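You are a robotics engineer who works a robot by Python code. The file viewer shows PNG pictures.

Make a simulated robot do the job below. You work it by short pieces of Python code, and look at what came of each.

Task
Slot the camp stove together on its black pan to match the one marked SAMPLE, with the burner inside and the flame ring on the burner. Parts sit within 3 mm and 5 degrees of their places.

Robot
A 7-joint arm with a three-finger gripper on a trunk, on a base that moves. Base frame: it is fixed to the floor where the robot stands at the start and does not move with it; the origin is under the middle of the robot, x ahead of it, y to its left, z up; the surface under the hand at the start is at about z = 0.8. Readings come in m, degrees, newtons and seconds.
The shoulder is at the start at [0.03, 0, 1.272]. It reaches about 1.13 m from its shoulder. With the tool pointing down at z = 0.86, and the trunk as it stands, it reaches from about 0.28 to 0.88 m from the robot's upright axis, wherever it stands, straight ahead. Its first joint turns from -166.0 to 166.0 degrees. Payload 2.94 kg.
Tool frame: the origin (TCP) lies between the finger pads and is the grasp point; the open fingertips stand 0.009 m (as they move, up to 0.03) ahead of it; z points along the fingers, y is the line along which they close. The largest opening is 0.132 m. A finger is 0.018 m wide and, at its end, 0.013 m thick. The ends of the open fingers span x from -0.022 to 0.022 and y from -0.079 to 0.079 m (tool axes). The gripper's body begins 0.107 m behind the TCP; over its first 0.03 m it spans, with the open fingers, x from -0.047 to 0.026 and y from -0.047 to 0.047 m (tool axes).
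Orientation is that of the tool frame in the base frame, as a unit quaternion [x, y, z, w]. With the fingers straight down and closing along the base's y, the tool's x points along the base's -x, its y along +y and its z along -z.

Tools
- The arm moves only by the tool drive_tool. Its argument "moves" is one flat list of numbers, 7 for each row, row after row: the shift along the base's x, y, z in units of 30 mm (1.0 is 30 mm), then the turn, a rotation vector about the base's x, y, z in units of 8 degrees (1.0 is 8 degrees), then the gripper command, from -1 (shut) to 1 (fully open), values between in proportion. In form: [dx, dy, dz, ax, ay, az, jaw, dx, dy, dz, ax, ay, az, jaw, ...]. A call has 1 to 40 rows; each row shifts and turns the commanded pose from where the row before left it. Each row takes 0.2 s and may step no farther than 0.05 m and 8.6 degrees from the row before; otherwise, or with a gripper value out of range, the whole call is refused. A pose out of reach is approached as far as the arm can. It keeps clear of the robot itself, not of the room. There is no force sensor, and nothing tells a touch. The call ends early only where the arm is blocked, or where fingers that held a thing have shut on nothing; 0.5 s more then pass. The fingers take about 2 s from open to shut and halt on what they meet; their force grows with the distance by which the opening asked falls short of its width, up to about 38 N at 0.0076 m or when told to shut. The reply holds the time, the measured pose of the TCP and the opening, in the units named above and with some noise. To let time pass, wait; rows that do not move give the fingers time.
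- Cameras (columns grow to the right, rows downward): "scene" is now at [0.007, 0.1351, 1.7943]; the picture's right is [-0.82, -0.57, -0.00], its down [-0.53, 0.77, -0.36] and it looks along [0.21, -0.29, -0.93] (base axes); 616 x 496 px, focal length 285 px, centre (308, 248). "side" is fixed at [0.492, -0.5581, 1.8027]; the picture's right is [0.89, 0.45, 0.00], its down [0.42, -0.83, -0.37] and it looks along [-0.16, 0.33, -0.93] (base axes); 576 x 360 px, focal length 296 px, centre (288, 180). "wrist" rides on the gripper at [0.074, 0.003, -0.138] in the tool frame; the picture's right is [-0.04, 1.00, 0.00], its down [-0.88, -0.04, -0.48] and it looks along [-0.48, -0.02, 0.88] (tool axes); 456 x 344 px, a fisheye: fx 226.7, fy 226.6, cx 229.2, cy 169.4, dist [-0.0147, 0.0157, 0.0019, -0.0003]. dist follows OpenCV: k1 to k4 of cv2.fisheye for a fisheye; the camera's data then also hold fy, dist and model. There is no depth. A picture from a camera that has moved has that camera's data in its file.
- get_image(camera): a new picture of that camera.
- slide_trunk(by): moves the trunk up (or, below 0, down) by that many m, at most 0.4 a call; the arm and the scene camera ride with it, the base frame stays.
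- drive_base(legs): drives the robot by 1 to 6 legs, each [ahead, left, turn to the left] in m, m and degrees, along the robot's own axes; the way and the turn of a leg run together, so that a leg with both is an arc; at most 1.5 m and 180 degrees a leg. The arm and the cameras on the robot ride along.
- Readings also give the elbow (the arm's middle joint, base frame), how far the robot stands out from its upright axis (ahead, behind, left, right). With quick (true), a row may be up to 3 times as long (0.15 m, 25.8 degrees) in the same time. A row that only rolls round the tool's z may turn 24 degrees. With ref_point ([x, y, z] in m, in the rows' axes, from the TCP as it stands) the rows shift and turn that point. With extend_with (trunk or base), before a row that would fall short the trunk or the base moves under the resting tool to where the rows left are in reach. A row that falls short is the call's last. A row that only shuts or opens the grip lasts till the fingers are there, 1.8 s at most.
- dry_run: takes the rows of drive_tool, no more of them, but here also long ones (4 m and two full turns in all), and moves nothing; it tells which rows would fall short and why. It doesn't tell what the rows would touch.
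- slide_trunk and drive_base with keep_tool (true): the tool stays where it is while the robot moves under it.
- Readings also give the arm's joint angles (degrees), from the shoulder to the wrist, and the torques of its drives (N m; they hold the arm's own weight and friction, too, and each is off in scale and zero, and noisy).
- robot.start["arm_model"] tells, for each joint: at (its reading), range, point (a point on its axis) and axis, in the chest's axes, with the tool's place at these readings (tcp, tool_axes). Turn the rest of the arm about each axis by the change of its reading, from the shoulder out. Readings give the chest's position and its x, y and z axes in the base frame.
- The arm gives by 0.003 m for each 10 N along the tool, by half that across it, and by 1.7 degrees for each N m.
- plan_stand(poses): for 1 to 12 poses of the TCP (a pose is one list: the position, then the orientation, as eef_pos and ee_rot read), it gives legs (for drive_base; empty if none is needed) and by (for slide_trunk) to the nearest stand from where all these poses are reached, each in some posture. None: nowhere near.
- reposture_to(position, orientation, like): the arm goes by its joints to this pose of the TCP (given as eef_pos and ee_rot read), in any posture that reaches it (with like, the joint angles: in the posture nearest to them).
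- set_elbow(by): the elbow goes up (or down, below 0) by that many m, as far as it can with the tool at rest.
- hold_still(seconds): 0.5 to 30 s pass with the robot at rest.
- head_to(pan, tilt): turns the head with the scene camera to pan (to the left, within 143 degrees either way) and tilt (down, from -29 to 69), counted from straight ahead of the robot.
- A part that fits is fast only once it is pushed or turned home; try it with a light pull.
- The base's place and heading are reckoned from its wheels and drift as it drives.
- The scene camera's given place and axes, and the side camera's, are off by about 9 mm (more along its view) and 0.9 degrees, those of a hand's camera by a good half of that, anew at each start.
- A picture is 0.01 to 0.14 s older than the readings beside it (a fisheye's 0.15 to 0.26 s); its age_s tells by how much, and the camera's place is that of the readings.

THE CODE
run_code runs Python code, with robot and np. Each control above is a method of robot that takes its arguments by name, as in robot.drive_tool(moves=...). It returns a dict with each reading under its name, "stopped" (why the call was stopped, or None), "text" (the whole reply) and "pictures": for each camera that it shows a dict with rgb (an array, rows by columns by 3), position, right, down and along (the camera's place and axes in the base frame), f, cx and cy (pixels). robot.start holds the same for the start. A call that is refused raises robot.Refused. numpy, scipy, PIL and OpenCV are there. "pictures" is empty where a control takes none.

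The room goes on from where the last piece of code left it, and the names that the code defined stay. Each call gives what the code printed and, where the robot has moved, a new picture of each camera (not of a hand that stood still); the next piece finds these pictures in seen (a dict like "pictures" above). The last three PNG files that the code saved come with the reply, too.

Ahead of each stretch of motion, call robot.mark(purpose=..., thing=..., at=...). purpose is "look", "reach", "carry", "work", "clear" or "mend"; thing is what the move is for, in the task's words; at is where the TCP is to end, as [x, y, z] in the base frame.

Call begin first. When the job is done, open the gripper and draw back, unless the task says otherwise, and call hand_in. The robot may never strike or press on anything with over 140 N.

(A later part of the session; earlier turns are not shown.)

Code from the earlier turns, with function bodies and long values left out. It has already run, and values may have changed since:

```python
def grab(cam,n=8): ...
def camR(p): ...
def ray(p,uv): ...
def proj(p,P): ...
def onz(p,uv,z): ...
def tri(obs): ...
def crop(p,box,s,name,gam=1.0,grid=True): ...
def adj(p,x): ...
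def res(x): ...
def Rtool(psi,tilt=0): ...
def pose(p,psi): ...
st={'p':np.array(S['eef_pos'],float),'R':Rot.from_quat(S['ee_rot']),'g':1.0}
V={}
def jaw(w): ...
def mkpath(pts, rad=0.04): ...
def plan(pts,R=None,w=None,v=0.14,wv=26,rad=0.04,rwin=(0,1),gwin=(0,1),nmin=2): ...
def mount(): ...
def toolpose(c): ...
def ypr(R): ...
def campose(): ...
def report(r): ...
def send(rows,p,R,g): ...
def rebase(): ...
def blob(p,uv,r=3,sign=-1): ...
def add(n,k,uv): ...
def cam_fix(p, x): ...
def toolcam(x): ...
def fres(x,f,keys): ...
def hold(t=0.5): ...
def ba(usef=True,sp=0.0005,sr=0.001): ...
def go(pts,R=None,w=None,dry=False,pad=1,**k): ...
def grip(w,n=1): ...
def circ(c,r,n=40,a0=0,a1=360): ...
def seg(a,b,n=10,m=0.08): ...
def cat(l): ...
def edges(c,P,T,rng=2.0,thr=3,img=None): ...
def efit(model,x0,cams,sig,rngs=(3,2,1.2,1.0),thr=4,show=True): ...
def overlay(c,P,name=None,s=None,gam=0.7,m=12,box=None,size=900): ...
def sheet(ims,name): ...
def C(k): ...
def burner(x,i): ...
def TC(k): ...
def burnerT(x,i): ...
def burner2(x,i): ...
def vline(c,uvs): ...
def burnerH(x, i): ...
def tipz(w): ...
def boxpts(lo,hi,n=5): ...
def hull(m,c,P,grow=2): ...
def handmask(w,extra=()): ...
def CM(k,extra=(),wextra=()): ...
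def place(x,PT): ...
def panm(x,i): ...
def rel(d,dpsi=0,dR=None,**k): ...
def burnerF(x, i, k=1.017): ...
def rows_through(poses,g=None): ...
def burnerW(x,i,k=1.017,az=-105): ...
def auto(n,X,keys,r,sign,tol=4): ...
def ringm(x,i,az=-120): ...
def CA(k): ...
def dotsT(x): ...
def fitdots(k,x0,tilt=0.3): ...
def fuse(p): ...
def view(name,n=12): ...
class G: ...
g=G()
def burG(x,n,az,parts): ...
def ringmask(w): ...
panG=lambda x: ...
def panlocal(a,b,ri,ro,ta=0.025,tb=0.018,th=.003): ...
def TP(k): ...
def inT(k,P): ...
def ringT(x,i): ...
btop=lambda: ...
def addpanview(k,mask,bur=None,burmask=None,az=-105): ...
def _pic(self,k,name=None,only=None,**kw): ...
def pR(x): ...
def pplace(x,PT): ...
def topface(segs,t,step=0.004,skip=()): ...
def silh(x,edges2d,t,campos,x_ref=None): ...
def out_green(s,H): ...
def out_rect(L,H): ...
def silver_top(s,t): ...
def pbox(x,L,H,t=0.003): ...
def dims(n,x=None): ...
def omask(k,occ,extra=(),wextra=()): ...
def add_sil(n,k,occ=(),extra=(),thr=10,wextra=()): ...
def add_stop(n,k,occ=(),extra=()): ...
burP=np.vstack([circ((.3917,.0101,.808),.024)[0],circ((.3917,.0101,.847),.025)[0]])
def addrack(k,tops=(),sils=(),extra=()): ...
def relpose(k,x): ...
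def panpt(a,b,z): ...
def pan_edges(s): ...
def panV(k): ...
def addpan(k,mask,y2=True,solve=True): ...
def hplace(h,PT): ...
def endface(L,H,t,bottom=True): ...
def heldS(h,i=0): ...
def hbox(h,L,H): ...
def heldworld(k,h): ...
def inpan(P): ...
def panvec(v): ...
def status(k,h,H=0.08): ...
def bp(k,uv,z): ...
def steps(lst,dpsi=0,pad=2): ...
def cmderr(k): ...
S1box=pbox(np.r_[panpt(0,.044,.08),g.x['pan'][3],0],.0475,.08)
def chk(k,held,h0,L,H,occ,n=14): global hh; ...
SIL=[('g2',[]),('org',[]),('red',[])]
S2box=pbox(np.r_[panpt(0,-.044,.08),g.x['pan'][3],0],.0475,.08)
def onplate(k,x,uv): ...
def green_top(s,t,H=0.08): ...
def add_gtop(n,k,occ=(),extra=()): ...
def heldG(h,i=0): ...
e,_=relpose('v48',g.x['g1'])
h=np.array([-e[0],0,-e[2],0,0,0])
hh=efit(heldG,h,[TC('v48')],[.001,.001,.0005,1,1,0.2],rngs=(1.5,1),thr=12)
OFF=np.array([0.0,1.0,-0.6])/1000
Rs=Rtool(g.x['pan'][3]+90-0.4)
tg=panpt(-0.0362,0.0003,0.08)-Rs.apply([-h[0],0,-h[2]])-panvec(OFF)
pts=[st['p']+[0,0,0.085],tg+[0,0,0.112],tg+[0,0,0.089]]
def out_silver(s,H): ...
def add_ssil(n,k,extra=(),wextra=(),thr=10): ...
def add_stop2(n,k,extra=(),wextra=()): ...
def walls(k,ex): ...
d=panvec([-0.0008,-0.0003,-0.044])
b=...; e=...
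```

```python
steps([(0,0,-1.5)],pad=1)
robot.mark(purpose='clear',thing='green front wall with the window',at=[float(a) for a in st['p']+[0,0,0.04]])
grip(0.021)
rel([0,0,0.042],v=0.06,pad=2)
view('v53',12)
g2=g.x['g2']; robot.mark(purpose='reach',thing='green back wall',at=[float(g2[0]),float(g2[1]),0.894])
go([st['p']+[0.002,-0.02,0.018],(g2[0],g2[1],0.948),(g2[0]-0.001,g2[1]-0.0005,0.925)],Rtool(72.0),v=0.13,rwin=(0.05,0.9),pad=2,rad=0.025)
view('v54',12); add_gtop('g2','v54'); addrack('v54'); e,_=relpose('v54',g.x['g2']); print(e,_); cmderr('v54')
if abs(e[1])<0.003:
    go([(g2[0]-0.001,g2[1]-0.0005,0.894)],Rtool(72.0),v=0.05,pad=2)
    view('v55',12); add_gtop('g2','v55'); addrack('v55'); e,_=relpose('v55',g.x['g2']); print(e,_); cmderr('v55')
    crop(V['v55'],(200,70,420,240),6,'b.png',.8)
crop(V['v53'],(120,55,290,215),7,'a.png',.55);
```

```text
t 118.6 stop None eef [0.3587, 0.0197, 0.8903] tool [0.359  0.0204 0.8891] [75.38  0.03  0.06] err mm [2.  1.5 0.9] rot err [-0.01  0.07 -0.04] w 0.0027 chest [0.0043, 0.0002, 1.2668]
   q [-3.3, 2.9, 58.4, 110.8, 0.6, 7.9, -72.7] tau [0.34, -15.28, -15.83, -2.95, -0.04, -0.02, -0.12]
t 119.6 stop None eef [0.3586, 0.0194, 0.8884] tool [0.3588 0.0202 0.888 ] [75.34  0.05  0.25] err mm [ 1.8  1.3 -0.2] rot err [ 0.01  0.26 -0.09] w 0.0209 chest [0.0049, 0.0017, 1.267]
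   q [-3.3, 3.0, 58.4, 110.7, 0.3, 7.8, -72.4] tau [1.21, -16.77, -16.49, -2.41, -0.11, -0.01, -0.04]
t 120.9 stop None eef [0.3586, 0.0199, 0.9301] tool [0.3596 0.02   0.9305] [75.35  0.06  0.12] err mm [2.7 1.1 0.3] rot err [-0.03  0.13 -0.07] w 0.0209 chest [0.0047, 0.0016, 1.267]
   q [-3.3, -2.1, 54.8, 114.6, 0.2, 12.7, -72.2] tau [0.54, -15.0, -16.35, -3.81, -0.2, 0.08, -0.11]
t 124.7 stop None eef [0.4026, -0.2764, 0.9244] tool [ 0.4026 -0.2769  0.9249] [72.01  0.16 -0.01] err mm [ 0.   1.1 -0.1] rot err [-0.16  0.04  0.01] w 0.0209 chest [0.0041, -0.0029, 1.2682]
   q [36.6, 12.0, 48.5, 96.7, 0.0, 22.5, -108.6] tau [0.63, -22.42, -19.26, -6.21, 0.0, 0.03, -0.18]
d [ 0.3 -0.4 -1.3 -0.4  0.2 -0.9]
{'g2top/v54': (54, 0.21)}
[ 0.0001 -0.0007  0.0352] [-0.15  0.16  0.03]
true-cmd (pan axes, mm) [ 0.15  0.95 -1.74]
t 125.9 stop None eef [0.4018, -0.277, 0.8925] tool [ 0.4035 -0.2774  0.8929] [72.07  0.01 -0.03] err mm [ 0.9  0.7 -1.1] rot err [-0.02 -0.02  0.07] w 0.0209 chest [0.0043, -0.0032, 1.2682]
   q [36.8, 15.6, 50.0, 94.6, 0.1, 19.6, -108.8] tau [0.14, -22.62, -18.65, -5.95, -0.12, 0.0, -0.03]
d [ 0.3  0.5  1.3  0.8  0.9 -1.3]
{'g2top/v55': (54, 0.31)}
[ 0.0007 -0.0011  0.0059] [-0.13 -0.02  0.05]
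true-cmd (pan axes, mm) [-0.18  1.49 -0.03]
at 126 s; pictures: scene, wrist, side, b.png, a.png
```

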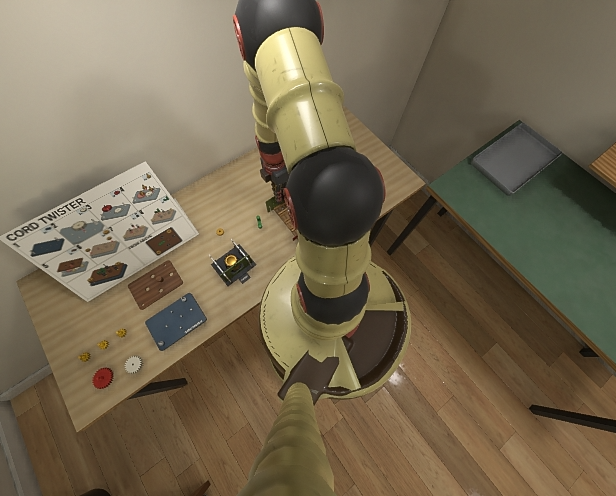

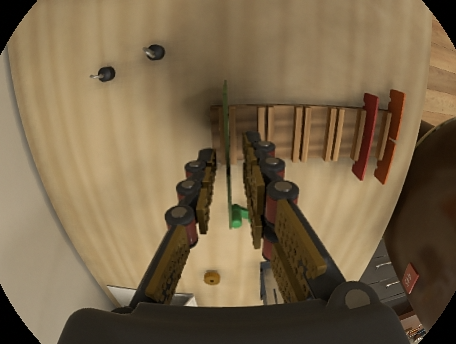

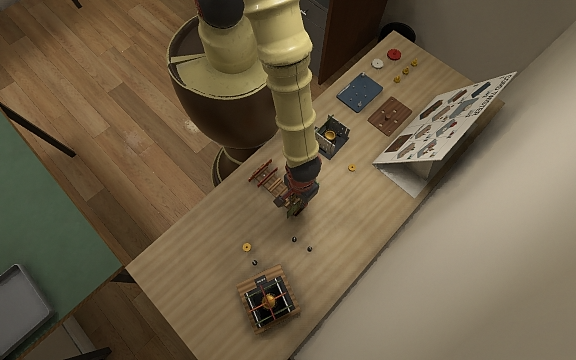

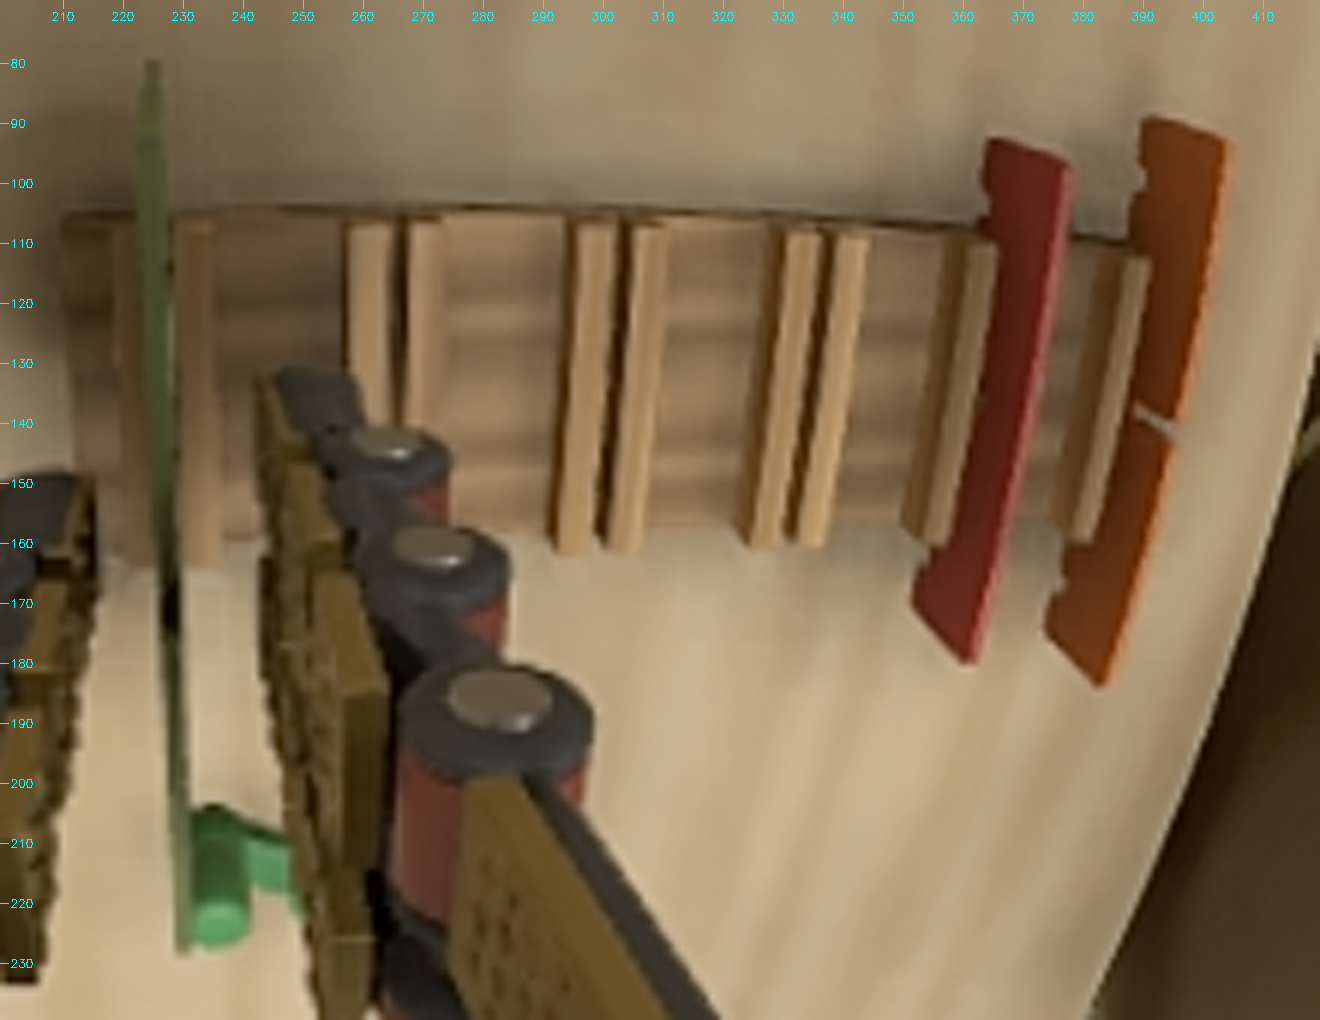

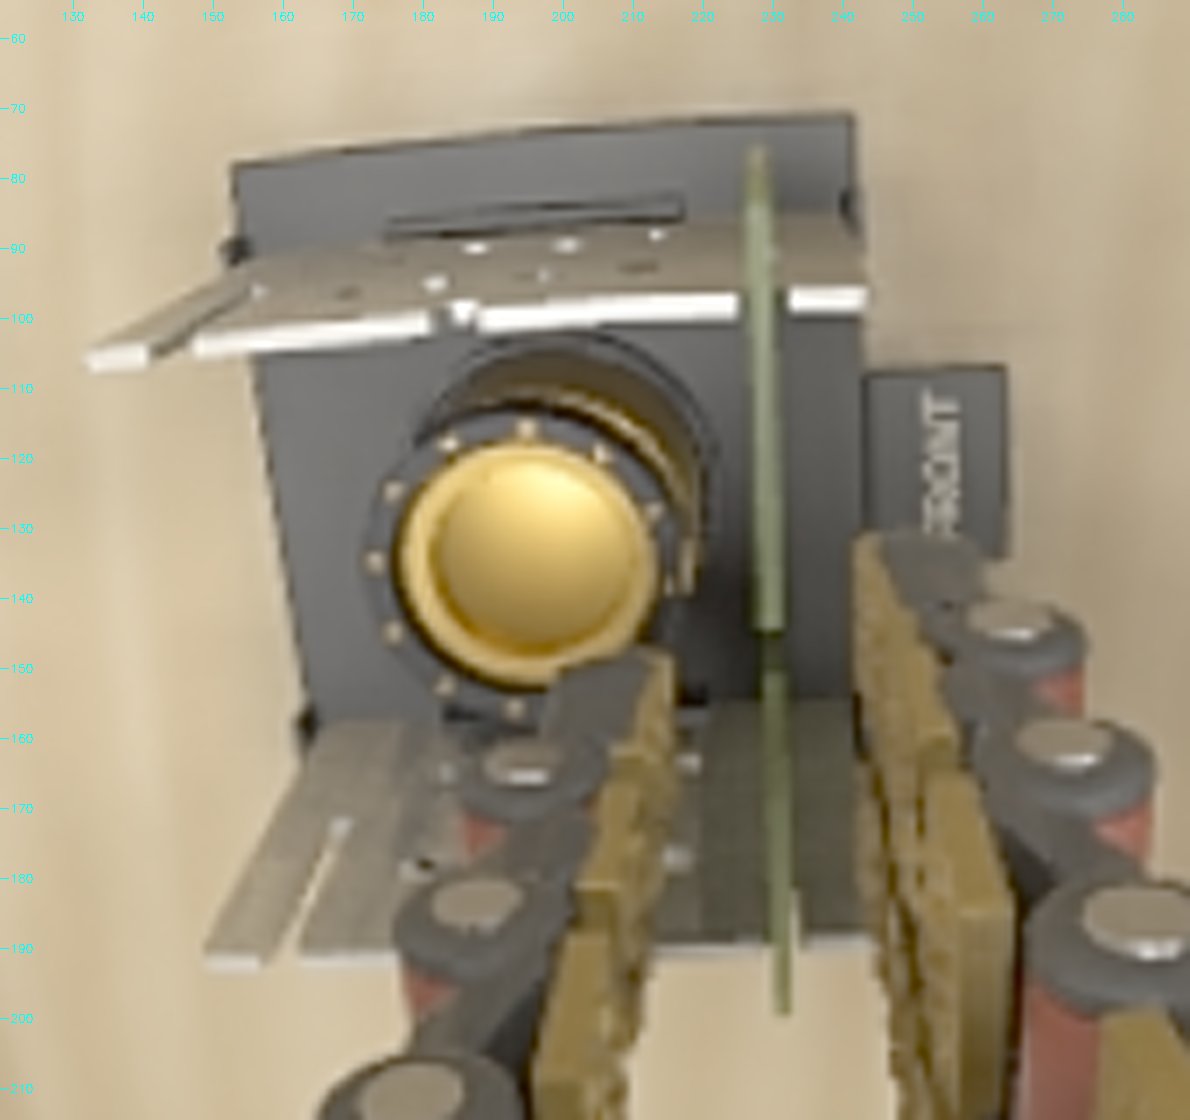

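```python
dd=TP('v55')[1].apply([0,-0.001,0]); send(*rows_through([(st['p']+dd,st['R'],jaw(0.016))]))
grip(0.0,2); view('v56',12); add_gtop('g2','v56'); addrack('v56'); e,_=relpose('v56',g.x['g2']); print(e,_)
h=np.array([-e[0],0,-e[2],0,0,0]); hh=efit(heldG,h,[TC('v56')],[.001,.001,.0005,1,1,0.2],rngs=(1.5,1),thr=12); h[[0,2]]=hh[[0,2]]
G1box=pbox(np.r_[panpt(-.036,0,.08),g.x['pan'][3]+90,0],.057,.08)
addpan('v53',omask('v53',[],[],[burP,S1box,S2box,G1box]))
# the walls may have shifted a little: keep only the newest views of them
def forget(n,keep=()):
    for key in [k for k in g.T if k[0] in(n+'top',n+'sil') and k[1] not in keep]: g.T.pop(key)
    g.m[n]=g.x[n].copy(); g.sg[n][:5]=[.0005,.0005,.0003,.3,.7]
forget('S1'); forget('S2'); g.m['S1'][4]=0; walls('v53',[])
g.par('G1',np.r_[panpt(-.036,0,.08),g.x['pan'][3]+89.6,0],[.001,.001,.001,1,1]); add_gtop('G1','v53'); g.solve((2,1),free=['G1']); print('G1',inpan(g.x['G1'][:3])*1000,g.x['G1'][3:])
OFF=np.array([0.8,1.3,-0.6])/1000
Rs=Rtool(g.x['pan'][3]+90-0.3); tg=panpt(0.0358,0.0002,0.08)-Rs.apply([-h[0],0,-h[2]])-panvec(OFF); print(tg)
robot.mark(purpose='carry',thing='green back wall',at=[float(a) for a in tg])
pts=[st['p']+[0,0,0.09],tg+[0,0,0.112],tg+[0,0,0.089]]
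go(pts,Rs,v=0.11,rwin=(0.3,0.9),pad=2,rad=0.035)
b,e=chk('v57',heldG,h,.057,.08,[burP,S1box,S2box,G1box])
g.pic('v57','a.png',size=1100,gam=.55,m=50);
```

```text
t 126.8 stop None eef [0.4045, -0.2769, 0.8939] tool [ 0.4042 -0.2769  0.8941] [71.97 -0.03  0.08] err mm [0.6 1.4 0.1] rot err [ 0.06  0.07 -0.03] w 0.016 chest [0.0043, -0.0031, 1.2682]
   q [36.7, 15.7, 49.8, 94.5, 0.1, 19.9, -108.8] tau [0.99, -23.47, -19.13, -5.04, 0.09, 0.04, -0.19]
t 128.2 stop None eef [0.4042, -0.2775, 0.8935] tool [ 0.4047 -0.2765  0.8926] [71.92 -0.05  0.22] err mm [ 1.1  1.8 -1.4] rot err [ 0.11  0.19 -0.08] w 0.0025 chest [0.0043, -0.0031, 1.2682]
   q [36.7, 15.8, 49.8, 94.3, 0.1, 20.0, -108.8] tau [0.18, -23.36, -19.3, -5.12, -0.08, 0.02, -0.12]
d [-0.2  0.  -0.  -0.2 -0.5  0.2]
{'g2top/v56': (18, 0.26)}
[0.0007 0.0005 0.005 ] [-0.13 -0.02  0.16]
fit [-0.0007 -0.0001 -0.0049  0.167   0.5992 -0.0079] 
  sd [0.0003 0.0001 0.0005 0.0823 0.1663 0.1931] n [45] med px 0.18
d [-0.1  0.3 -0.3  0.2  0.2 -0.5]
{'pan/v53': (56, 0.11)}
{'pan/v53': (56, 0.1), 'S2top/v53': (48, 0.2), 'S1sil/v53': (30, 0.37)}
S1 [ 0.35 43.8  79.78] [-14.5822  -0.7353]
S2 [ -0.43 -43.47  79.81] [-14.1276   0.073 ]
G1 [-35.7406  -0.0986  78.8391] [75.1552 -0.0886]
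[0.4262 0.001  0.8892]
t 132.9 stop None eef [0.4266, 0.0019, 0.9788] tool [0.428  0.0019 0.9782] [75.46 -0.    0.24] err mm [1.8 1.  0. ] rot err [ 0.06  0.23 -0.02] w 0.0025 chest [0.0043, 0.0019, 1.2675]
   q [0.0, -0.3, 47.9, 109.1, 0.3, 23.3, -75.7] tau [1.21, -18.24, -18.49, -5.64, -0.05, 0.17, -0.16]
fit [ 0.0023  0.     -0.0049 -0.026  -0.7451 -0.1475] 
  sd [0.0018 0.0001 0.0001 0.0816 0.1912 0.5282] n [47] med px 0.21
d [ 0.   0.6 -0.4  0.4 -0.2  0.3]
{'pan/v57': (53, 0.1)}
true-cmd (pan axes, mm) [0.62 1.88 0.03]
in pan (mm): top [ 35.61   3.77 169.64] bottom [36.37  4.   89.64] yaw,lean,pitch [89.67 -0.54 -0.17]
at 133 s; pictures: scene, wrist, side, a.png
```

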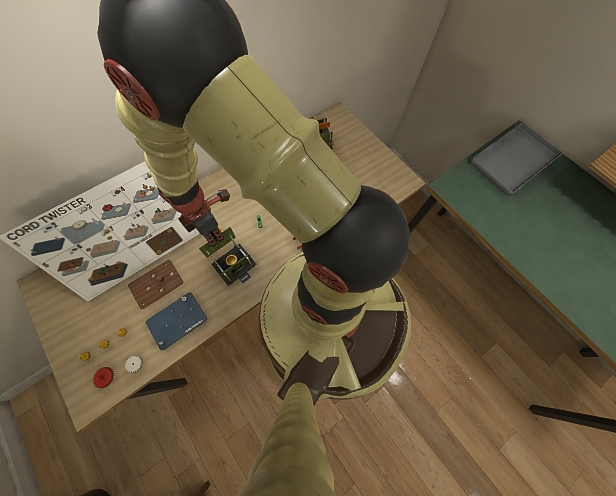

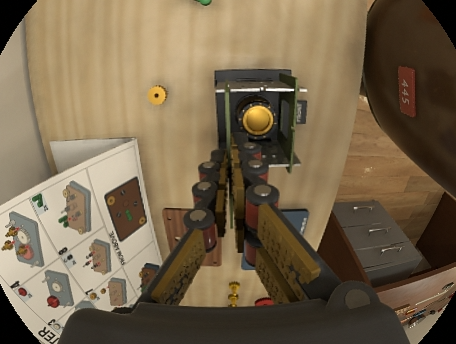

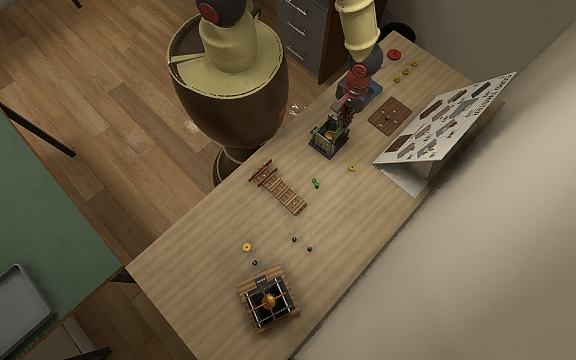

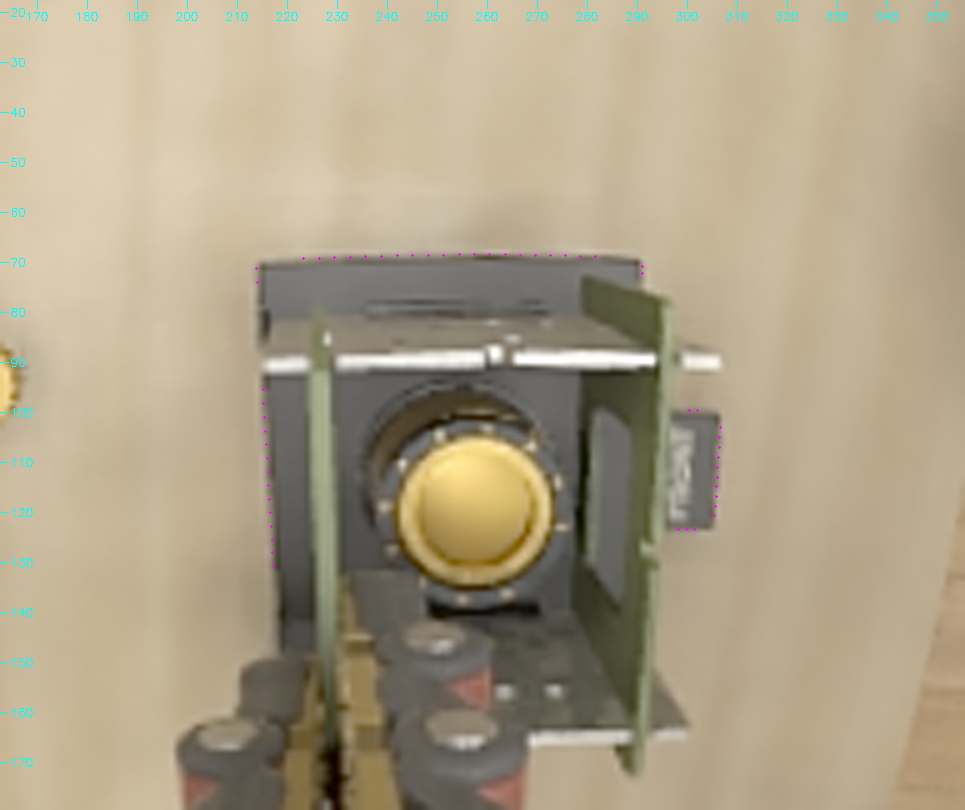

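```python
hh=efit(heldG,h,[TC('v57')],[.0002,.001,.0001,1,0.2,0.2],rngs=(1.5,1),thr=12); status('v57',hh)
d=panvec([0.0,0.0,-0.0445]); rel([d],v=0.04,pad=2)
b,e=chk('v58',heldG,h,.057,.08,[burP,S1box,S2box,G1box])
ex=[hbox(hh,.057,.08)]
for k in('v57','v58'):
    add_stop2('S2',k,ex,[G1box]); add_stop2('S1',k,ex,[G1box]); add_sil('G1',k,extra=ex)
g.solve((1.5,1),free=['S1','S2','G1','d_v57','d_v58'])
for n in('S1','S2','G1'): print(n,np.round(inpan(g.x[n][:3])*1000,2),g.x[n][3:])
b,e=status('v58',hh)
g.pic('v58','a.png',size=1000,gam=.55,m=20)
sheet([crop(V[k],(213,70,243,235),7,None,.6) for k in('v56','v57','v58','v50')],'b.png')
```

```text
fit [-0.0007 -0.     -0.0049  0.0058 -0.28   -0.0107] 
  sd [0.0002 0.0001 0.0001 0.0797 0.3593 0.2003] n [45] med px 0.23
in pan (mm): top [ 35.62   0.81 169.63] bottom [35.73  0.85 89.63] yaw,lean,pitch [89.7  -0.08 -0.03]
t 134.9 stop None eef [0.4275, 0.0034, 0.9335] tool [0.4279 0.0018 0.9327] [75.42 -0.04  0.14] err mm [ 1.7  0.8 -1. ] rot err [ 0.08  0.13 -0.06] w 0.0025 chest [0.0045, 0.0019, 1.2675]
   q [-0.2, 4.6, 51.0, 106.3, 0.4, 18.0, -75.6] tau [0.64, -18.87, -17.85, -4.79, -0.07, 0.05, -0.12]
fit [-0.0009 -0.     -0.0049 -0.0826 -0.2949  0.1922] 
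  sd [0.0006 0.0001 0.0001 0.0785 0.1277 0.4481] n [49] med px 0.12
d [-0.2  0.7 -0.2  0.4  0.  -0.3]
{'pan/v58': (47, 0.1)}
true-cmd (pan axes, mm) [ 0.64  2.69 -0.71]
in pan (mm): top [ 35.65   1.41 124.39] bottom [35.89  1.16 44.39] yaw,lean,pitch [89.56 -0.18  0.18]
S1 [ 0.35 43.81 79.74] [-14.8624  -0.5016]
S2 [ -0.52 -43.57  79.88] [-14.2049   0.0634]
G1 [-35.75   0.73  78.21] [75.2447  0.0349]
in pan (mm): top [ 35.81   1.83 124.47] bottom [36.02  1.41 44.47] yaw,lean,pitch [89.57 -0.15  0.31]
at 135 s; pictures: scene, wrist, side, a.png, b.png
```

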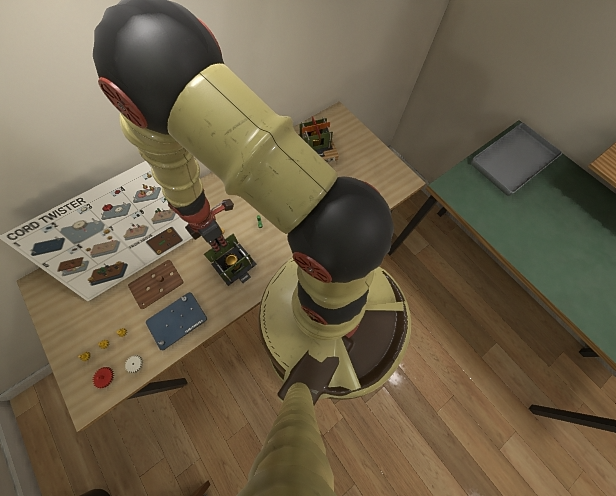

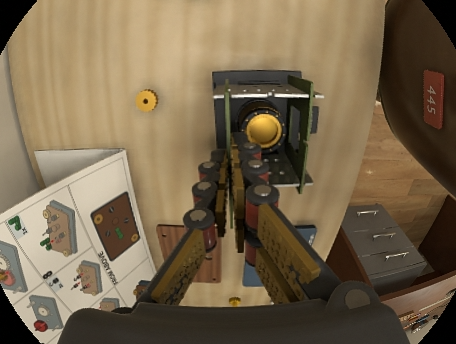

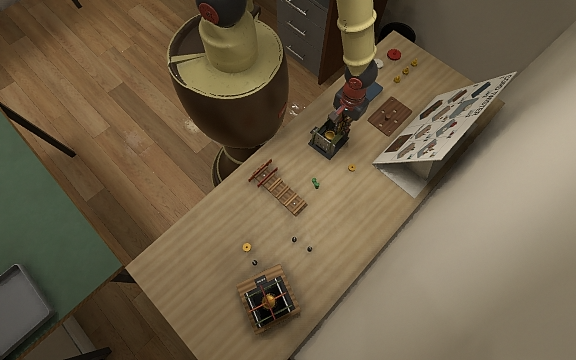

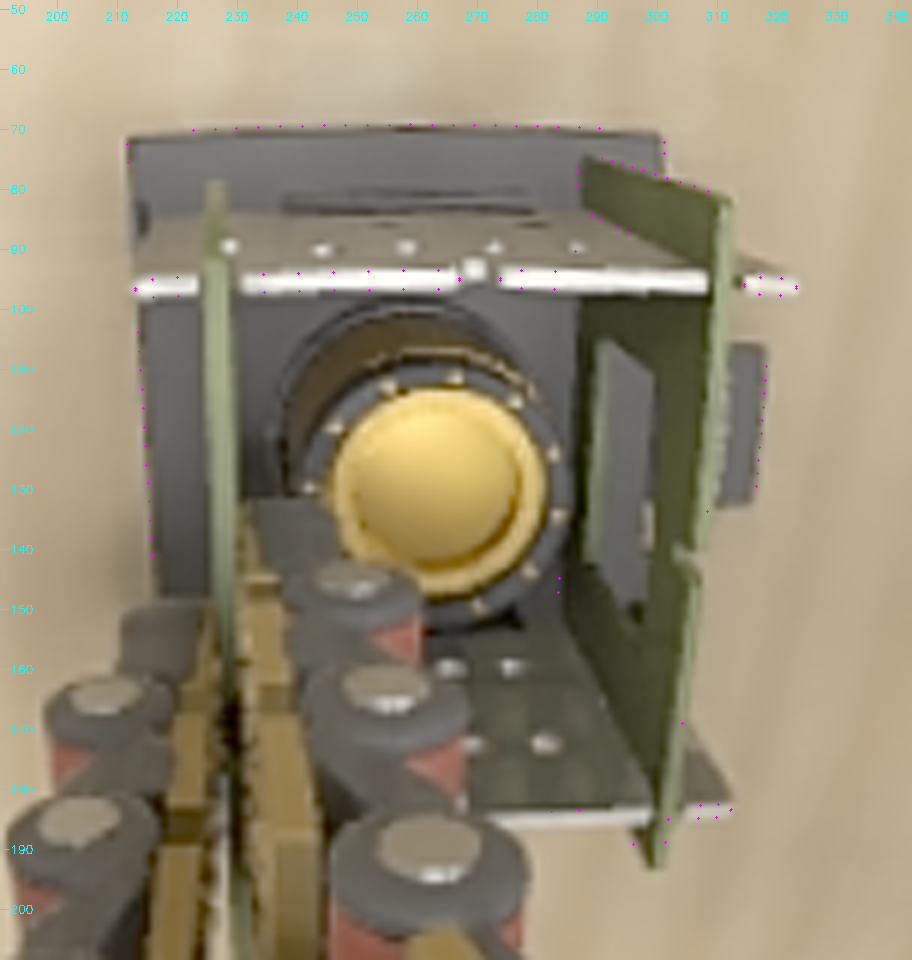

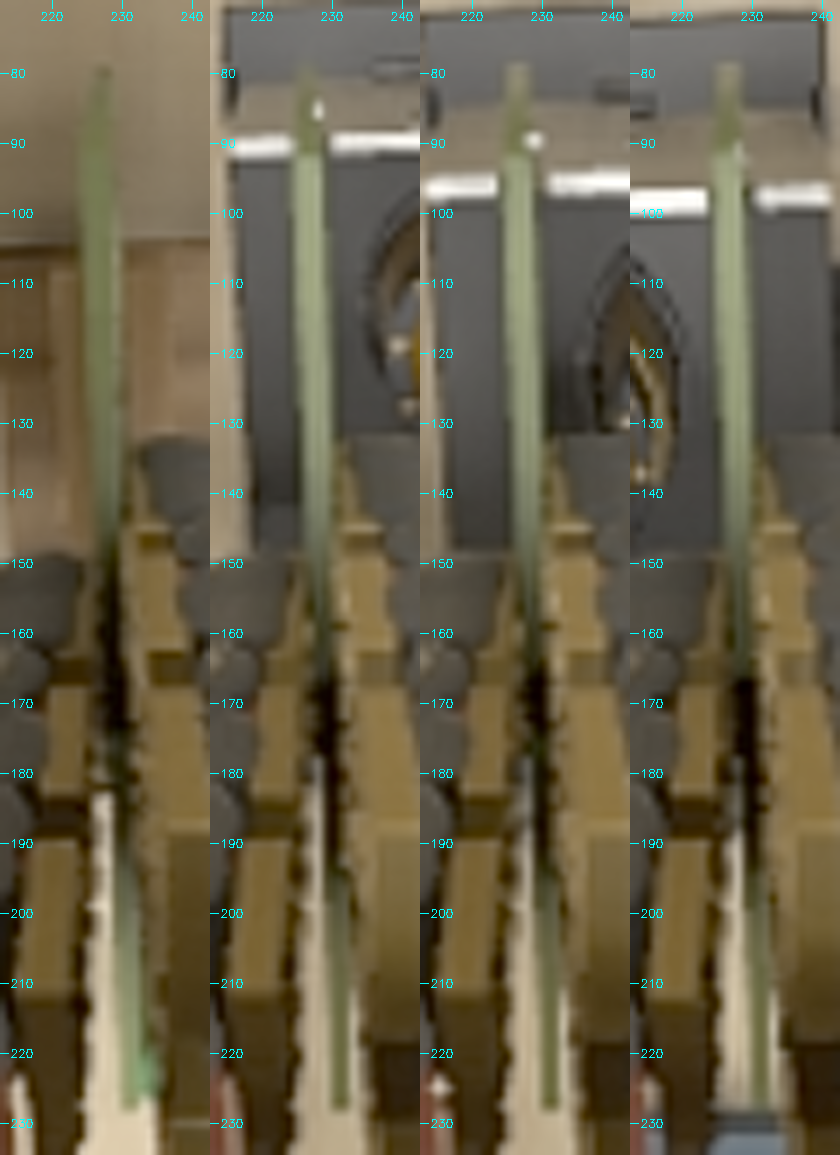

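```python
steps([(0,-0.8,-0.3),(0,-1.2,-1.5),(0,-1.2,-4),(0,-1.2,-7),(0,-1.2,-10),(0,-1.2,-12)])
OCC=[burP,S1box,S2box,G1box]
b,e=chk('v59',heldG,h,.057,.08,OCC)
if b[2]<0.0338 and abs(b[0]-0.0359)<0.001 and abs(b[1])<0.0012:
    rel([panvec([(0.0359-b[0])*0.6,(0.0001-b[1])*0.6,-(b[2]+0.0012)])],v=0.022,pad=2)
    b,e=chk('v60',heldG,h,.057,.08,OCC); g.pic('v60','a.png',size=1100,gam=.55,m=40)
```

```text
t 136.5 stop None eef [0.4272, 0.0012, 0.9213] tool [0.4263 0.0009 0.9217] [75.43 -0.08  0.07] err mm [0.4 1.1 0. ] rot err [ 0.09  0.05 -0.04] w 0.0025 chest [0.0046, 0.0019, 1.2675]
   q [0.1, 5.9, 51.8, 105.6, 0.4, 16.7, -75.9] tau [0.58, -19.9, -18.37, -4.29, 0.04, 0.03, -0.12]
fit [-0.0008 -0.     -0.0049 -0.0466 -0.143   0.1451] 
  sd [0.0005 0.0001 0.0001 0.0757 0.1421 0.4119] n [54] med px 0.2
d [-0.5 -0.  -0.6 -0.2  0.2 -0.3]
{'pan/v59': (45, 0.19)}
true-cmd (pan axes, mm) [ 0.09  1.27 -0.79]
in pan (mm): top [ 35.11  -1.18 112.31] bottom [35.14 -1.35 32.31] yaw,lean,pitch [89.61 -0.03  0.12]
at 137 s; pictures: scene, wrist, side
```

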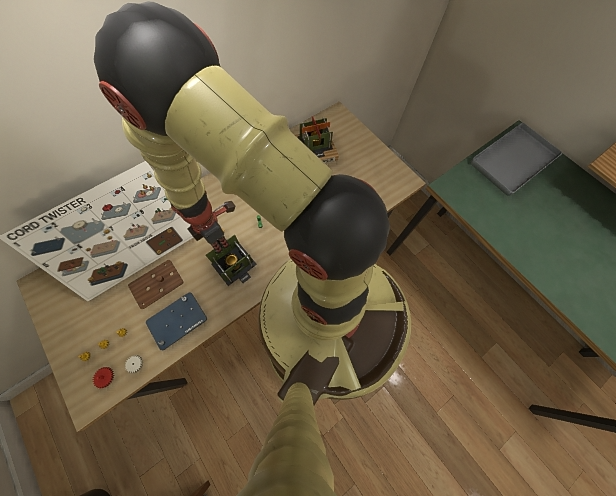

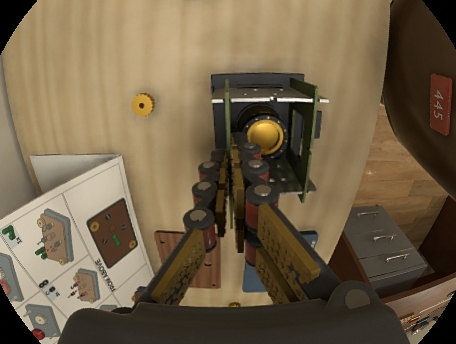

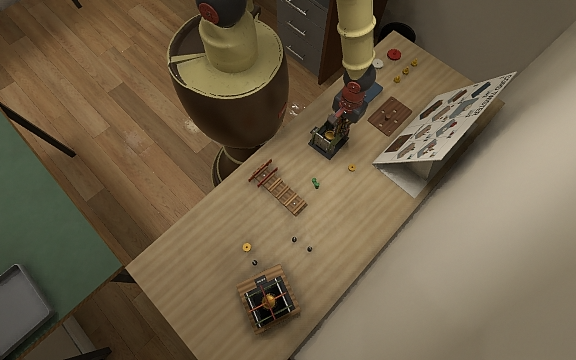

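```python
d=panvec([0.0005,0.001,-0.0338]); rel([[d[0],d[1],-0.003],d],v=0.022,pad=2,rad=0.002)
b,e=chk('v60',heldG,h,.057,.08,OCC); g.pic('v60','a.png',size=1100,gam=.55,m=40);
```

```text
t 138.6 stop None eef [0.4288, 0.0007, 0.889] tool [0.428  0.0009 0.8893] [75.4  -0.06  0.19] err mm [1.3 0.3 1.4] rot err [ 0.1   0.17 -0.08] w 0.0025 chest [0.0042, 0.0018, 1.2676]
   q [0.0, 9.8, 53.7, 102.9, 0.5, 13.6, -75.9] tau [0.74, -18.58, -16.8, -4.05, 0.12, -0.11, -0.11]
fit [-0.0009 -0.0001 -0.0049 -0.1653  0.0405  0.1007] 
  sd [0.0005 0.0001 0.0001 0.0826 0.1508 0.3909] n [52] med px 0.21
d [-0.6  0.9 -0.3  0.6  0.4 -0.5]
{'pan/v60': (32, 0.19)}
true-cmd (pan axes, mm) [0.85 1.34 1.02]
in pan (mm): top [36.4  -0.2  80.32] bottom [36.05 -0.27  0.32] yaw,lean,pitch [89.52  0.25  0.05]
at 139 s; pictures: scene, wrist, side, a.png
```

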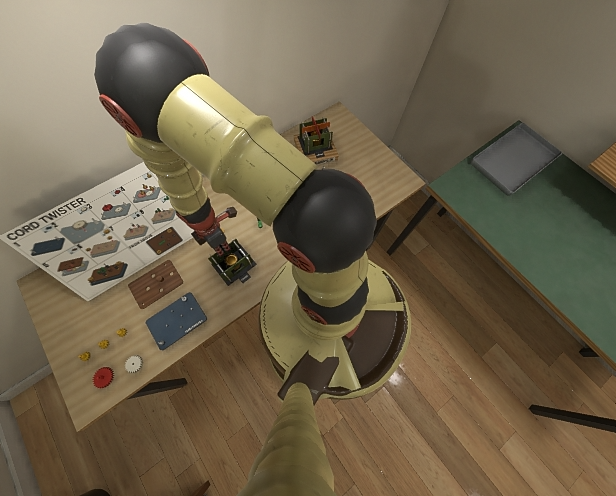

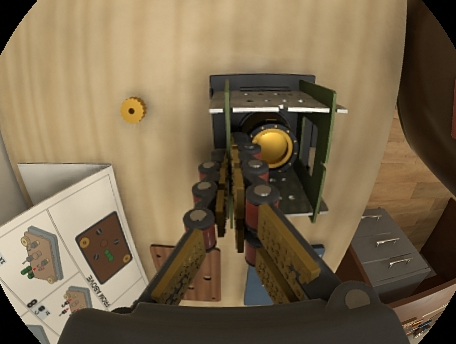

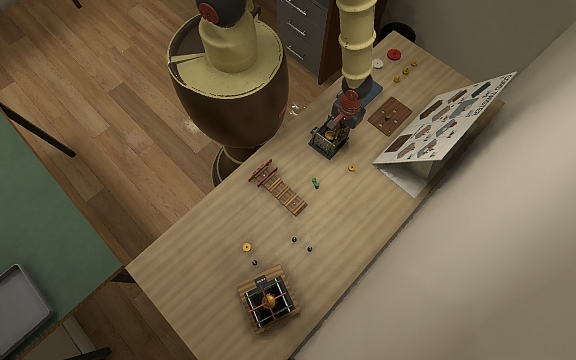

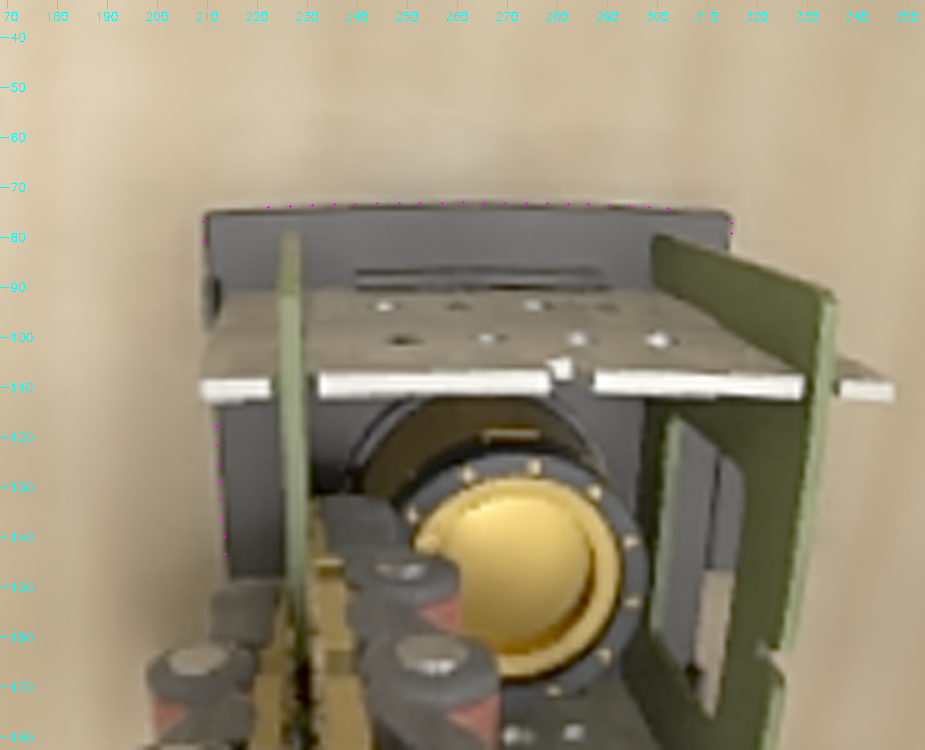

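```python
def out_rect(L,H): 
    un=L-0.012
    return [((-L,0),(-.005,0),8),((.005,0),(L,0),8),((L,0),(L,-H),5),((L,-H),(un+.003,-H),3),((un-.004,-H),(.027,-H),3),((-.027,-H),(-un+.004,-H),3),((-un-.003,-H),(-L,-H),3),((-L,-H),(-L,0),5)]
for k in('v54','v55','v56'):
    for n in('org','red'): add_sil(n,k)
for (a,k) in list(g.T):
    if a in('orgsil','redsil'): add_sil(a[:3],k)
dv=(g.x['g2'][:3]-g.x['s1'][:3])/3
for n,i in(('red',1),('org',2)): g.par(n,[*(g.x['s1'][:2]-i*dv[:2]),0.8345,72.15,0],[.001,.001,.004,.5,.3])
g.par('bar',[.056,.048,.026],[.002,.002,.004])
g.gen('rack',lambda x:[(x[n][2]-(x['HH'][0] if n[1] in'12' else x['bar'][2])-x['rk'][0])/0.0003 for n in('s1','s2','g1','g2','red','org')],['s1','s2','g1','g2','red','org','HH','bar','rk'])
g.solve((3,2,1),free=['org','red','bar']); g.solve((1,1)); HX=g.x['H']; g.show('org','red','bar','rk','s1','s2','g1','g2','HH','gs','ss','H','pan','pans'); g.stats('orgsil'); g.stats('redsil')
for k,uv in(('v55',[(394.6,141),(388.7,137.5),(390.3,98.8),(377.5,166.5)]),): print('org feats',onplate(k,g.x['org'],uv).tolist())
print('red feats',onplate('v55',g.x['red'],[(364.6,103.5),(354.5,162.5)]).tolist())
print('fence',tri([(g.cam('v55'),(297,162)),(g.cam('v47'),(265,162.3))]),tri([(g.cam('v55'),(336.5,160.5)),(g.cam('v47'),(307,161.3))]))
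sheet([g.pic('v55',only=['orgsil','redsil'],size=900,gam=.8),g.pic('v47',only=['orgsil','redsil'],size=900,gam=.8)],'a.png')
sheet([crop(V['v44'],(0,40,100,140),9,None,.8),crop(V['v42'],(0,40,100,140),9,None,.8)],'b.png')
```

```text
org [ 0.2235 -0.2201  0.8311 72.1695  1.3434] sd [0.0002 0.0003 0.0005 0.0589 0.196 ]
red [ 0.2596 -0.2316  0.8305 72.1745  1.923 ] sd [0.0002 0.0003 0.0005 0.0622 0.1758]
bar [0.0565 0.0486 0.0232] sd [0.0001 0.0001 0.0002]
rk [0.808] sd [0.0005]
s1 [ 0.2949 -0.2426  0.8884 72.1296  0.033 ] sd [0.0002 0.0003 0.0004 0.0756 1.9975]
s2 [ 0.3311 -0.2541  0.8881 72.1645 -0.6106] sd [0.0002 0.0002 0.0004 0.0692 1.9198]
g1 [ 0.3674 -0.2658  0.8884 72.1207 -0.0245] sd [0.0002 0.0002 0.0004 0.0521 0.0694]
g2 [ 0.4034 -0.2774  0.8886 72.1235 -0.1668] sd [0.0002 0.0002 0.0004 0.049  0.0709]
HH [0.0803] sd [0.0003]
gs [0.0569 0.044  0.0018 0.0025 0.04  ] sd [0.0001 0.0001 0.     0.0001 0.0001]
ss [0.0475 0.0359 0.0031 0.003 ] sd [0.0001 0.0001 0.     0.0001]
H [-0.0012 -0.0036  0.0007  0.009   0.0075 -0.0062] sd [0.0001 0.0002 0.0004 0.0006 0.0006 0.0006]
pan [  0.3924   0.0102   0.803  -14.1843] sd [0.0001 0.0002 0.0004 0.0425]
pans [0.0527 0.0617 0.0255 0.0272 0.0249 0.0179 0.0026] sd [0.0001 0.0001 0.0002 0.002  0.     0.     0.0002]
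{'orgsil/v17': (18, 0.25), 'orgsil/v28': (37, 0.26), 'orgsil/v1': (36, 0.3), 'orgsil/v29': (31, 0.28), 'orgsil/v30': (36, 0.2), 'orgsil/v39': (36, 0.12), 'orgsil/v40': (36, 0.11), 'orgsil/v41': (37, 0.11), 'orgsil/v46': (38, 0.09), 'orgsil/v47': (38, 0.1), 'orgsil/v48': (38, 0.09), 'orgsil/v54': (38, 0.1), 'orgsil/v55': (37, 0.16), 'orgsil/v56': (37, 0.19)}
{'redsil/v17': (33, 0.32), 'redsil/v28': (8, 0.35), 'redsil/v1': (34, 0.52), 'redsil/v29': (8, 0.32), 'redsil/v30': (12, 0.46), 'redsil/v39': (33, 0.16), 'redsil/v40': (36, 0.24), 'redsil/v41': (36, 0.24), 'redsil/v46': (36, 0.12), 'redsil/v47': (34, 0.1), 'redsil/v48': (34, 0.1), 'redsil/v54': (37, 0.08), 'redsil/v55': (37, 0.16), 'redsil/v56': (37, 0.18)}
org feats [[-0.4, 0.3], [0.1, -12.0], [-44.5, -22.1], [42.9, -20.6]]
red feats [[-35.9, -20.9], [36.7, -21.1]]
fence (array([ 0.3415, -0.2217,  0.8085]), [array([0.01, 0.24]), array([-0.  , -0.24])]) (array([ 0.2966, -0.2111,  0.8155]), [array([0.02, 0.47]), array([-0.02, -0.48])])
at 139 s; pictures: a.png, b.png
```

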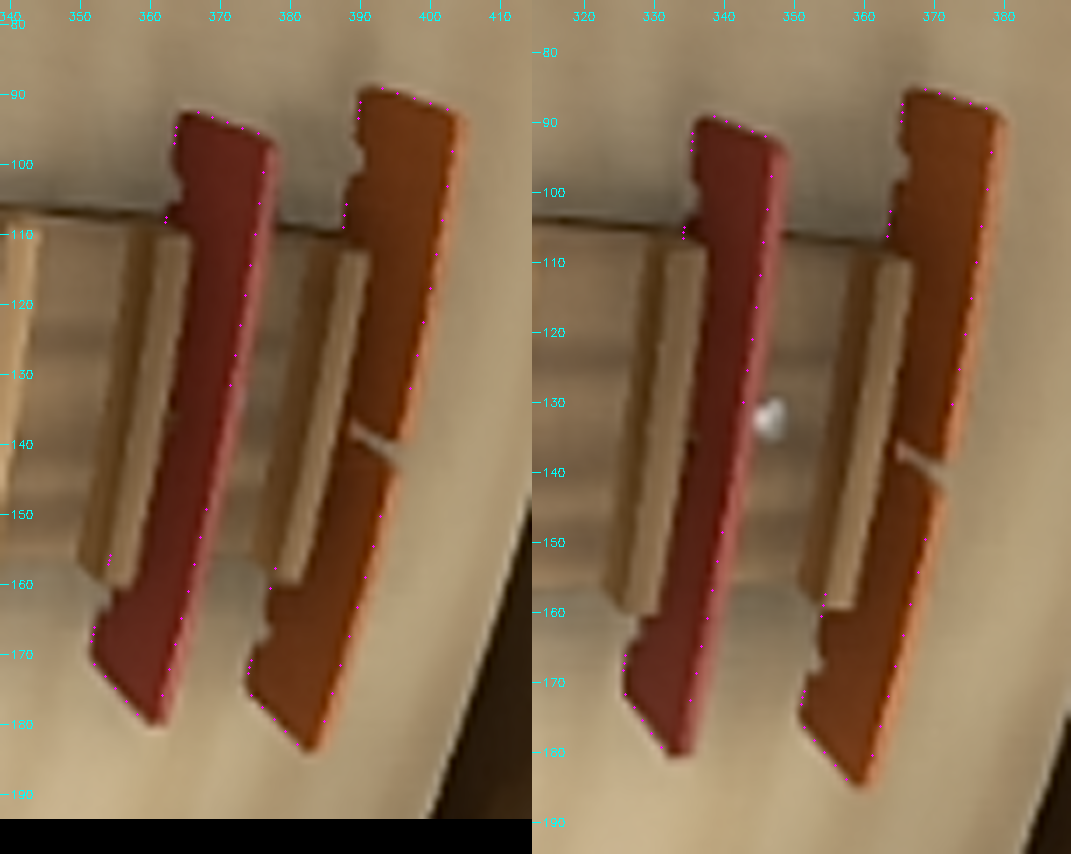

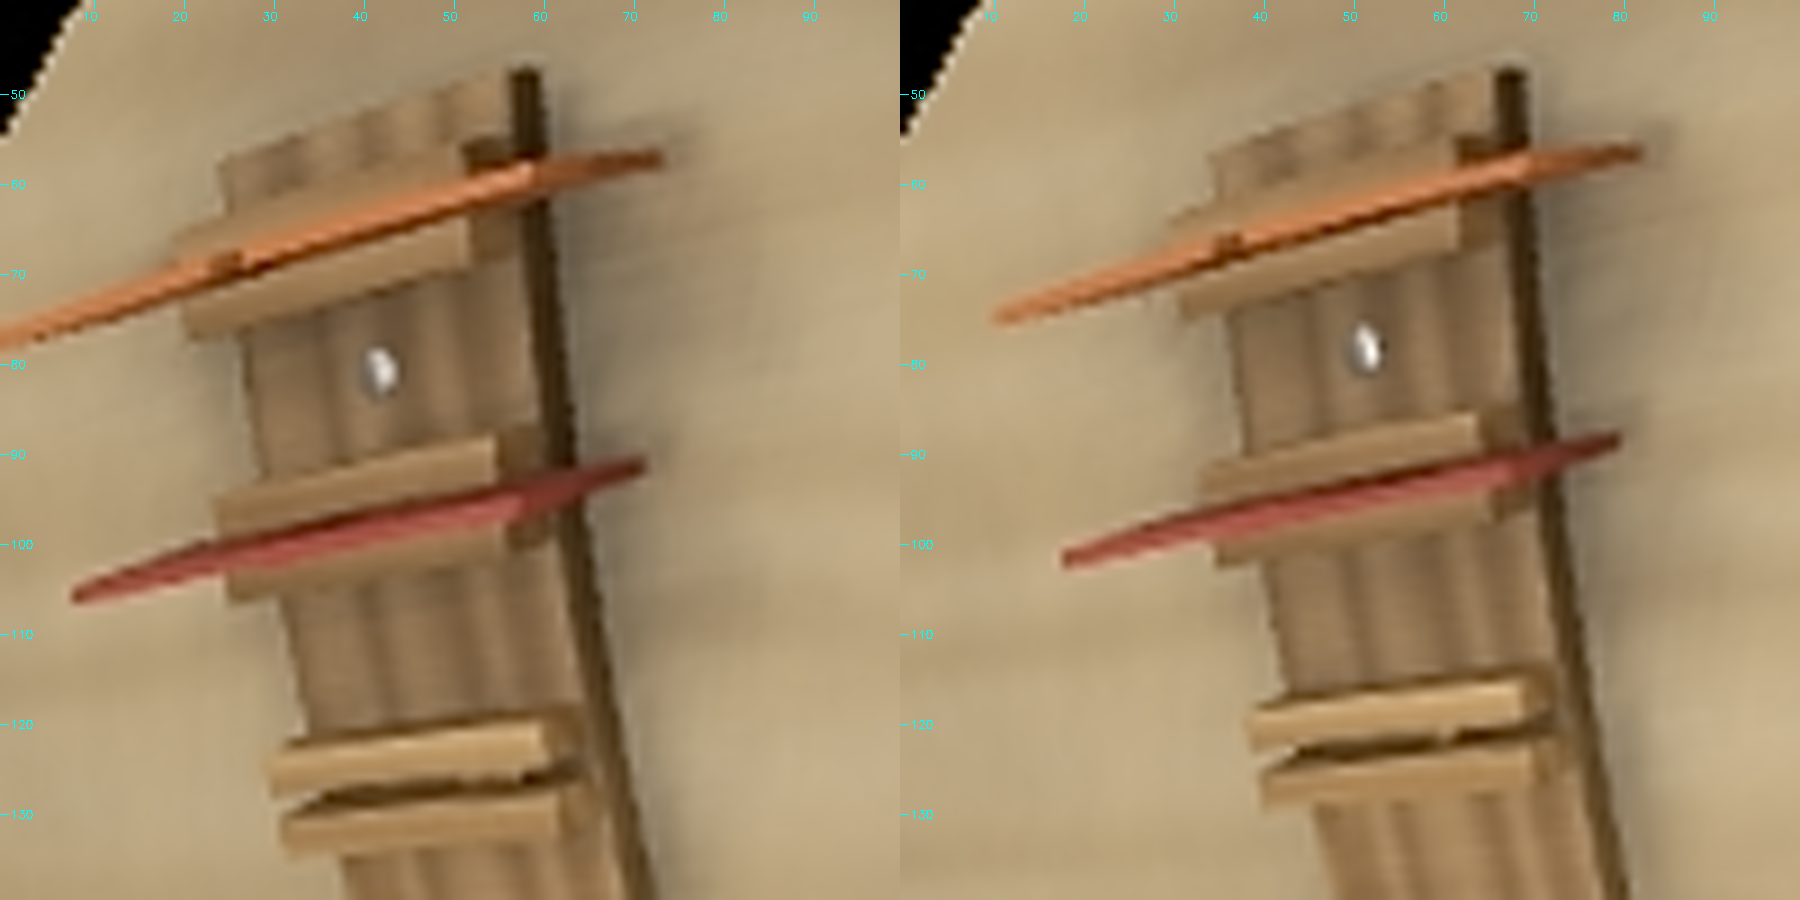

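```python
def bar_obl(n,k):
    cl=pR(g.x[n]).inv().apply(g.cam(k)['position']-g.x[n][:3]); sg=np.sign(cl[1])
    def fn(x):
        L,H=dims(n,x); un=L-0.012; y=sg*x['t'][0]/2
        return pplace(x[n],cat([seg((-L,y,0),(-.005,y,0),8),seg((.005,y,0),(L,y,0),8),seg((L,y,0),(L,y,-H),5,.2),seg((-L,0,0),(-L,0,-H),5,.2),seg((L,y,-H),(un+.003,y,-H),3,.3),seg((-L,y,-H),(-un-.003,y,-H),3,.3)]))
    g.edge(n+'sil',k,fn,[n,'t','bar'],omask(k,[]),thr=10)
def bar_top(n,L,H,t,end=-1):
    segs=[(-L,-.003),(.003,L)] if n[0] in'oO' else [(-L,L)]
    sk=((0,1,2) if end<0 else (1,2,3)) if n[0] in'oO' else ((0,) if end<0 else (1,))
    E=endface(L,H,t); E=(E[0]*[-end,1,1],E[1]); return cat([topface(segs,t,skip=sk),E])
def add_btop(n,k,end=-1,extra=(),wextra=()): g.edge(n+'top',k,lambda x:pplace(x[n],bar_top(n,*dims(n,x),x['t'][0],end)),[n,'t','bar'],omask(k,[],extra,wextra),thr=10)
for (a,k) in list(g.T):
    if a in('orgsil','redsil'):
        if k in('v1','v17','v28','v29','v30'): g.T.pop((a,k))
        else: bar_obl(a[:3],k)
for n in('org','red'):
    g.x[n][2]=0.8355; g.x[n][4]=0
    for k in('v42','v43','v44'):
        g.edge(n+'ends',k,lambda x,n=n:pplace(x[n],cat([seg((-dims(n,x)[0],-.001,0),(-dims(n,x)[0],.001,0),3,.4),seg((dims(n,x)[0],-.001,-dims(n,x)[1]),(dims(n,x)[0],.001,-dims(n,x)[1]),3,.4)])),[n,'bar'],None,thr=10)
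g.x['bar'][2]=0.0275
g.solve((2,1.5,1),free=['org','red','bar']); g.show('org','red','bar'); g.stats('orgsil'); g.stats('redsil'); g.stats('redends'); g.stats('orgends')
def onrackend(k,uv,u):
    c=g.cam(k); x=g.x['red'].copy(); x[4]=0; Rp=pR(x); o=Rp.inv().apply(c['position']-x[:3]); d=Rp.inv().apply(ray(c,uv)); P=o+d*((u-o[0])/d[:,0])[:,None]; return P[:,1:]+[0,x[2]]
print(pR(g.x['red']).inv().apply(onz(g.cam('v44'),[(59,80),(26.3,85)],0.808)-g.x['red'][:3]))
print('fence',onrackend('v44',[(59.7,88),(54.8,89),(51.8,66),(58.3,66),(62.5,80)],0.025),'bar top',onrackend('v44',[(57.6,96)],0.0485),onrackend('v44',[(58.7,59)],0.0565))
o=g.x['org']; go([st['p']+[0,0,0.06],(o[0]+.02,o[1]+.03,0.94),(o[0],o[1],0.90),(o[0],o[1],0.849)],Rtool(72.1),dry=True)
```

```text
org [ 0.2225 -0.2195  0.8326 72.0718 -0.6523] sd [0.0001 0.0001 0.0002 0.054  0.2235]
red [ 0.2586 -0.2309  0.8322 72.1104 -0.4485] sd [0.0001 0.0001 0.0001 0.0545 0.1893]
bar [0.0568 0.049  0.0252] sd [0.0001 0.0001 0.0001]
{'orgsil/v39': (32, 0.11), 'orgsil/v40': (32, 0.13), 'orgsil/v41': (32, 0.11), 'orgsil/v46': (32, 0.09), 'orgsil/v47': (32, 0.09), 'orgsil/v48': (32, 0.09), 'orgsil/v54': (32, 0.11), 'orgsil/v55': (32, 0.15), 'orgsil/v56': (32, 0.15)}
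{'redsil/v39': (32, 0.09), 'redsil/v40': (32, 0.19), 'redsil/v41': (32, 0.19), 'redsil/v46': (32, 0.1), 'redsil/v47': (32, 0.1), 'redsil/v48': (32, 0.09), 'redsil/v54': (32, 0.08), 'redsil/v55': (32, 0.1), 'redsil/v56': (32, 0.09)}
{'redends/v42': (6, 0.69), 'redends/v43': (6, 0.69), 'redends/v44': (6, 0.54)}
{'orgends/v42': (3, 0.22), 'orgends/v43': (5, 0.92), 'orgends/v44': (3, 0.33)}
[[ 0.0317  0.0149 -0.024 ]
 [-0.0294  0.0182 -0.024 ]]
fence [[0.0048 0.801 ]
 [0.0053 0.8103]
 [0.0328 0.8108]
 [0.0316 0.7989]
 [0.0135 0.7936]] bar top [[-0.001   0.8328]] [[0.0369 0.8332]]
16 every row is in reach
at 139 s; pictures: scene, wrist, side
```

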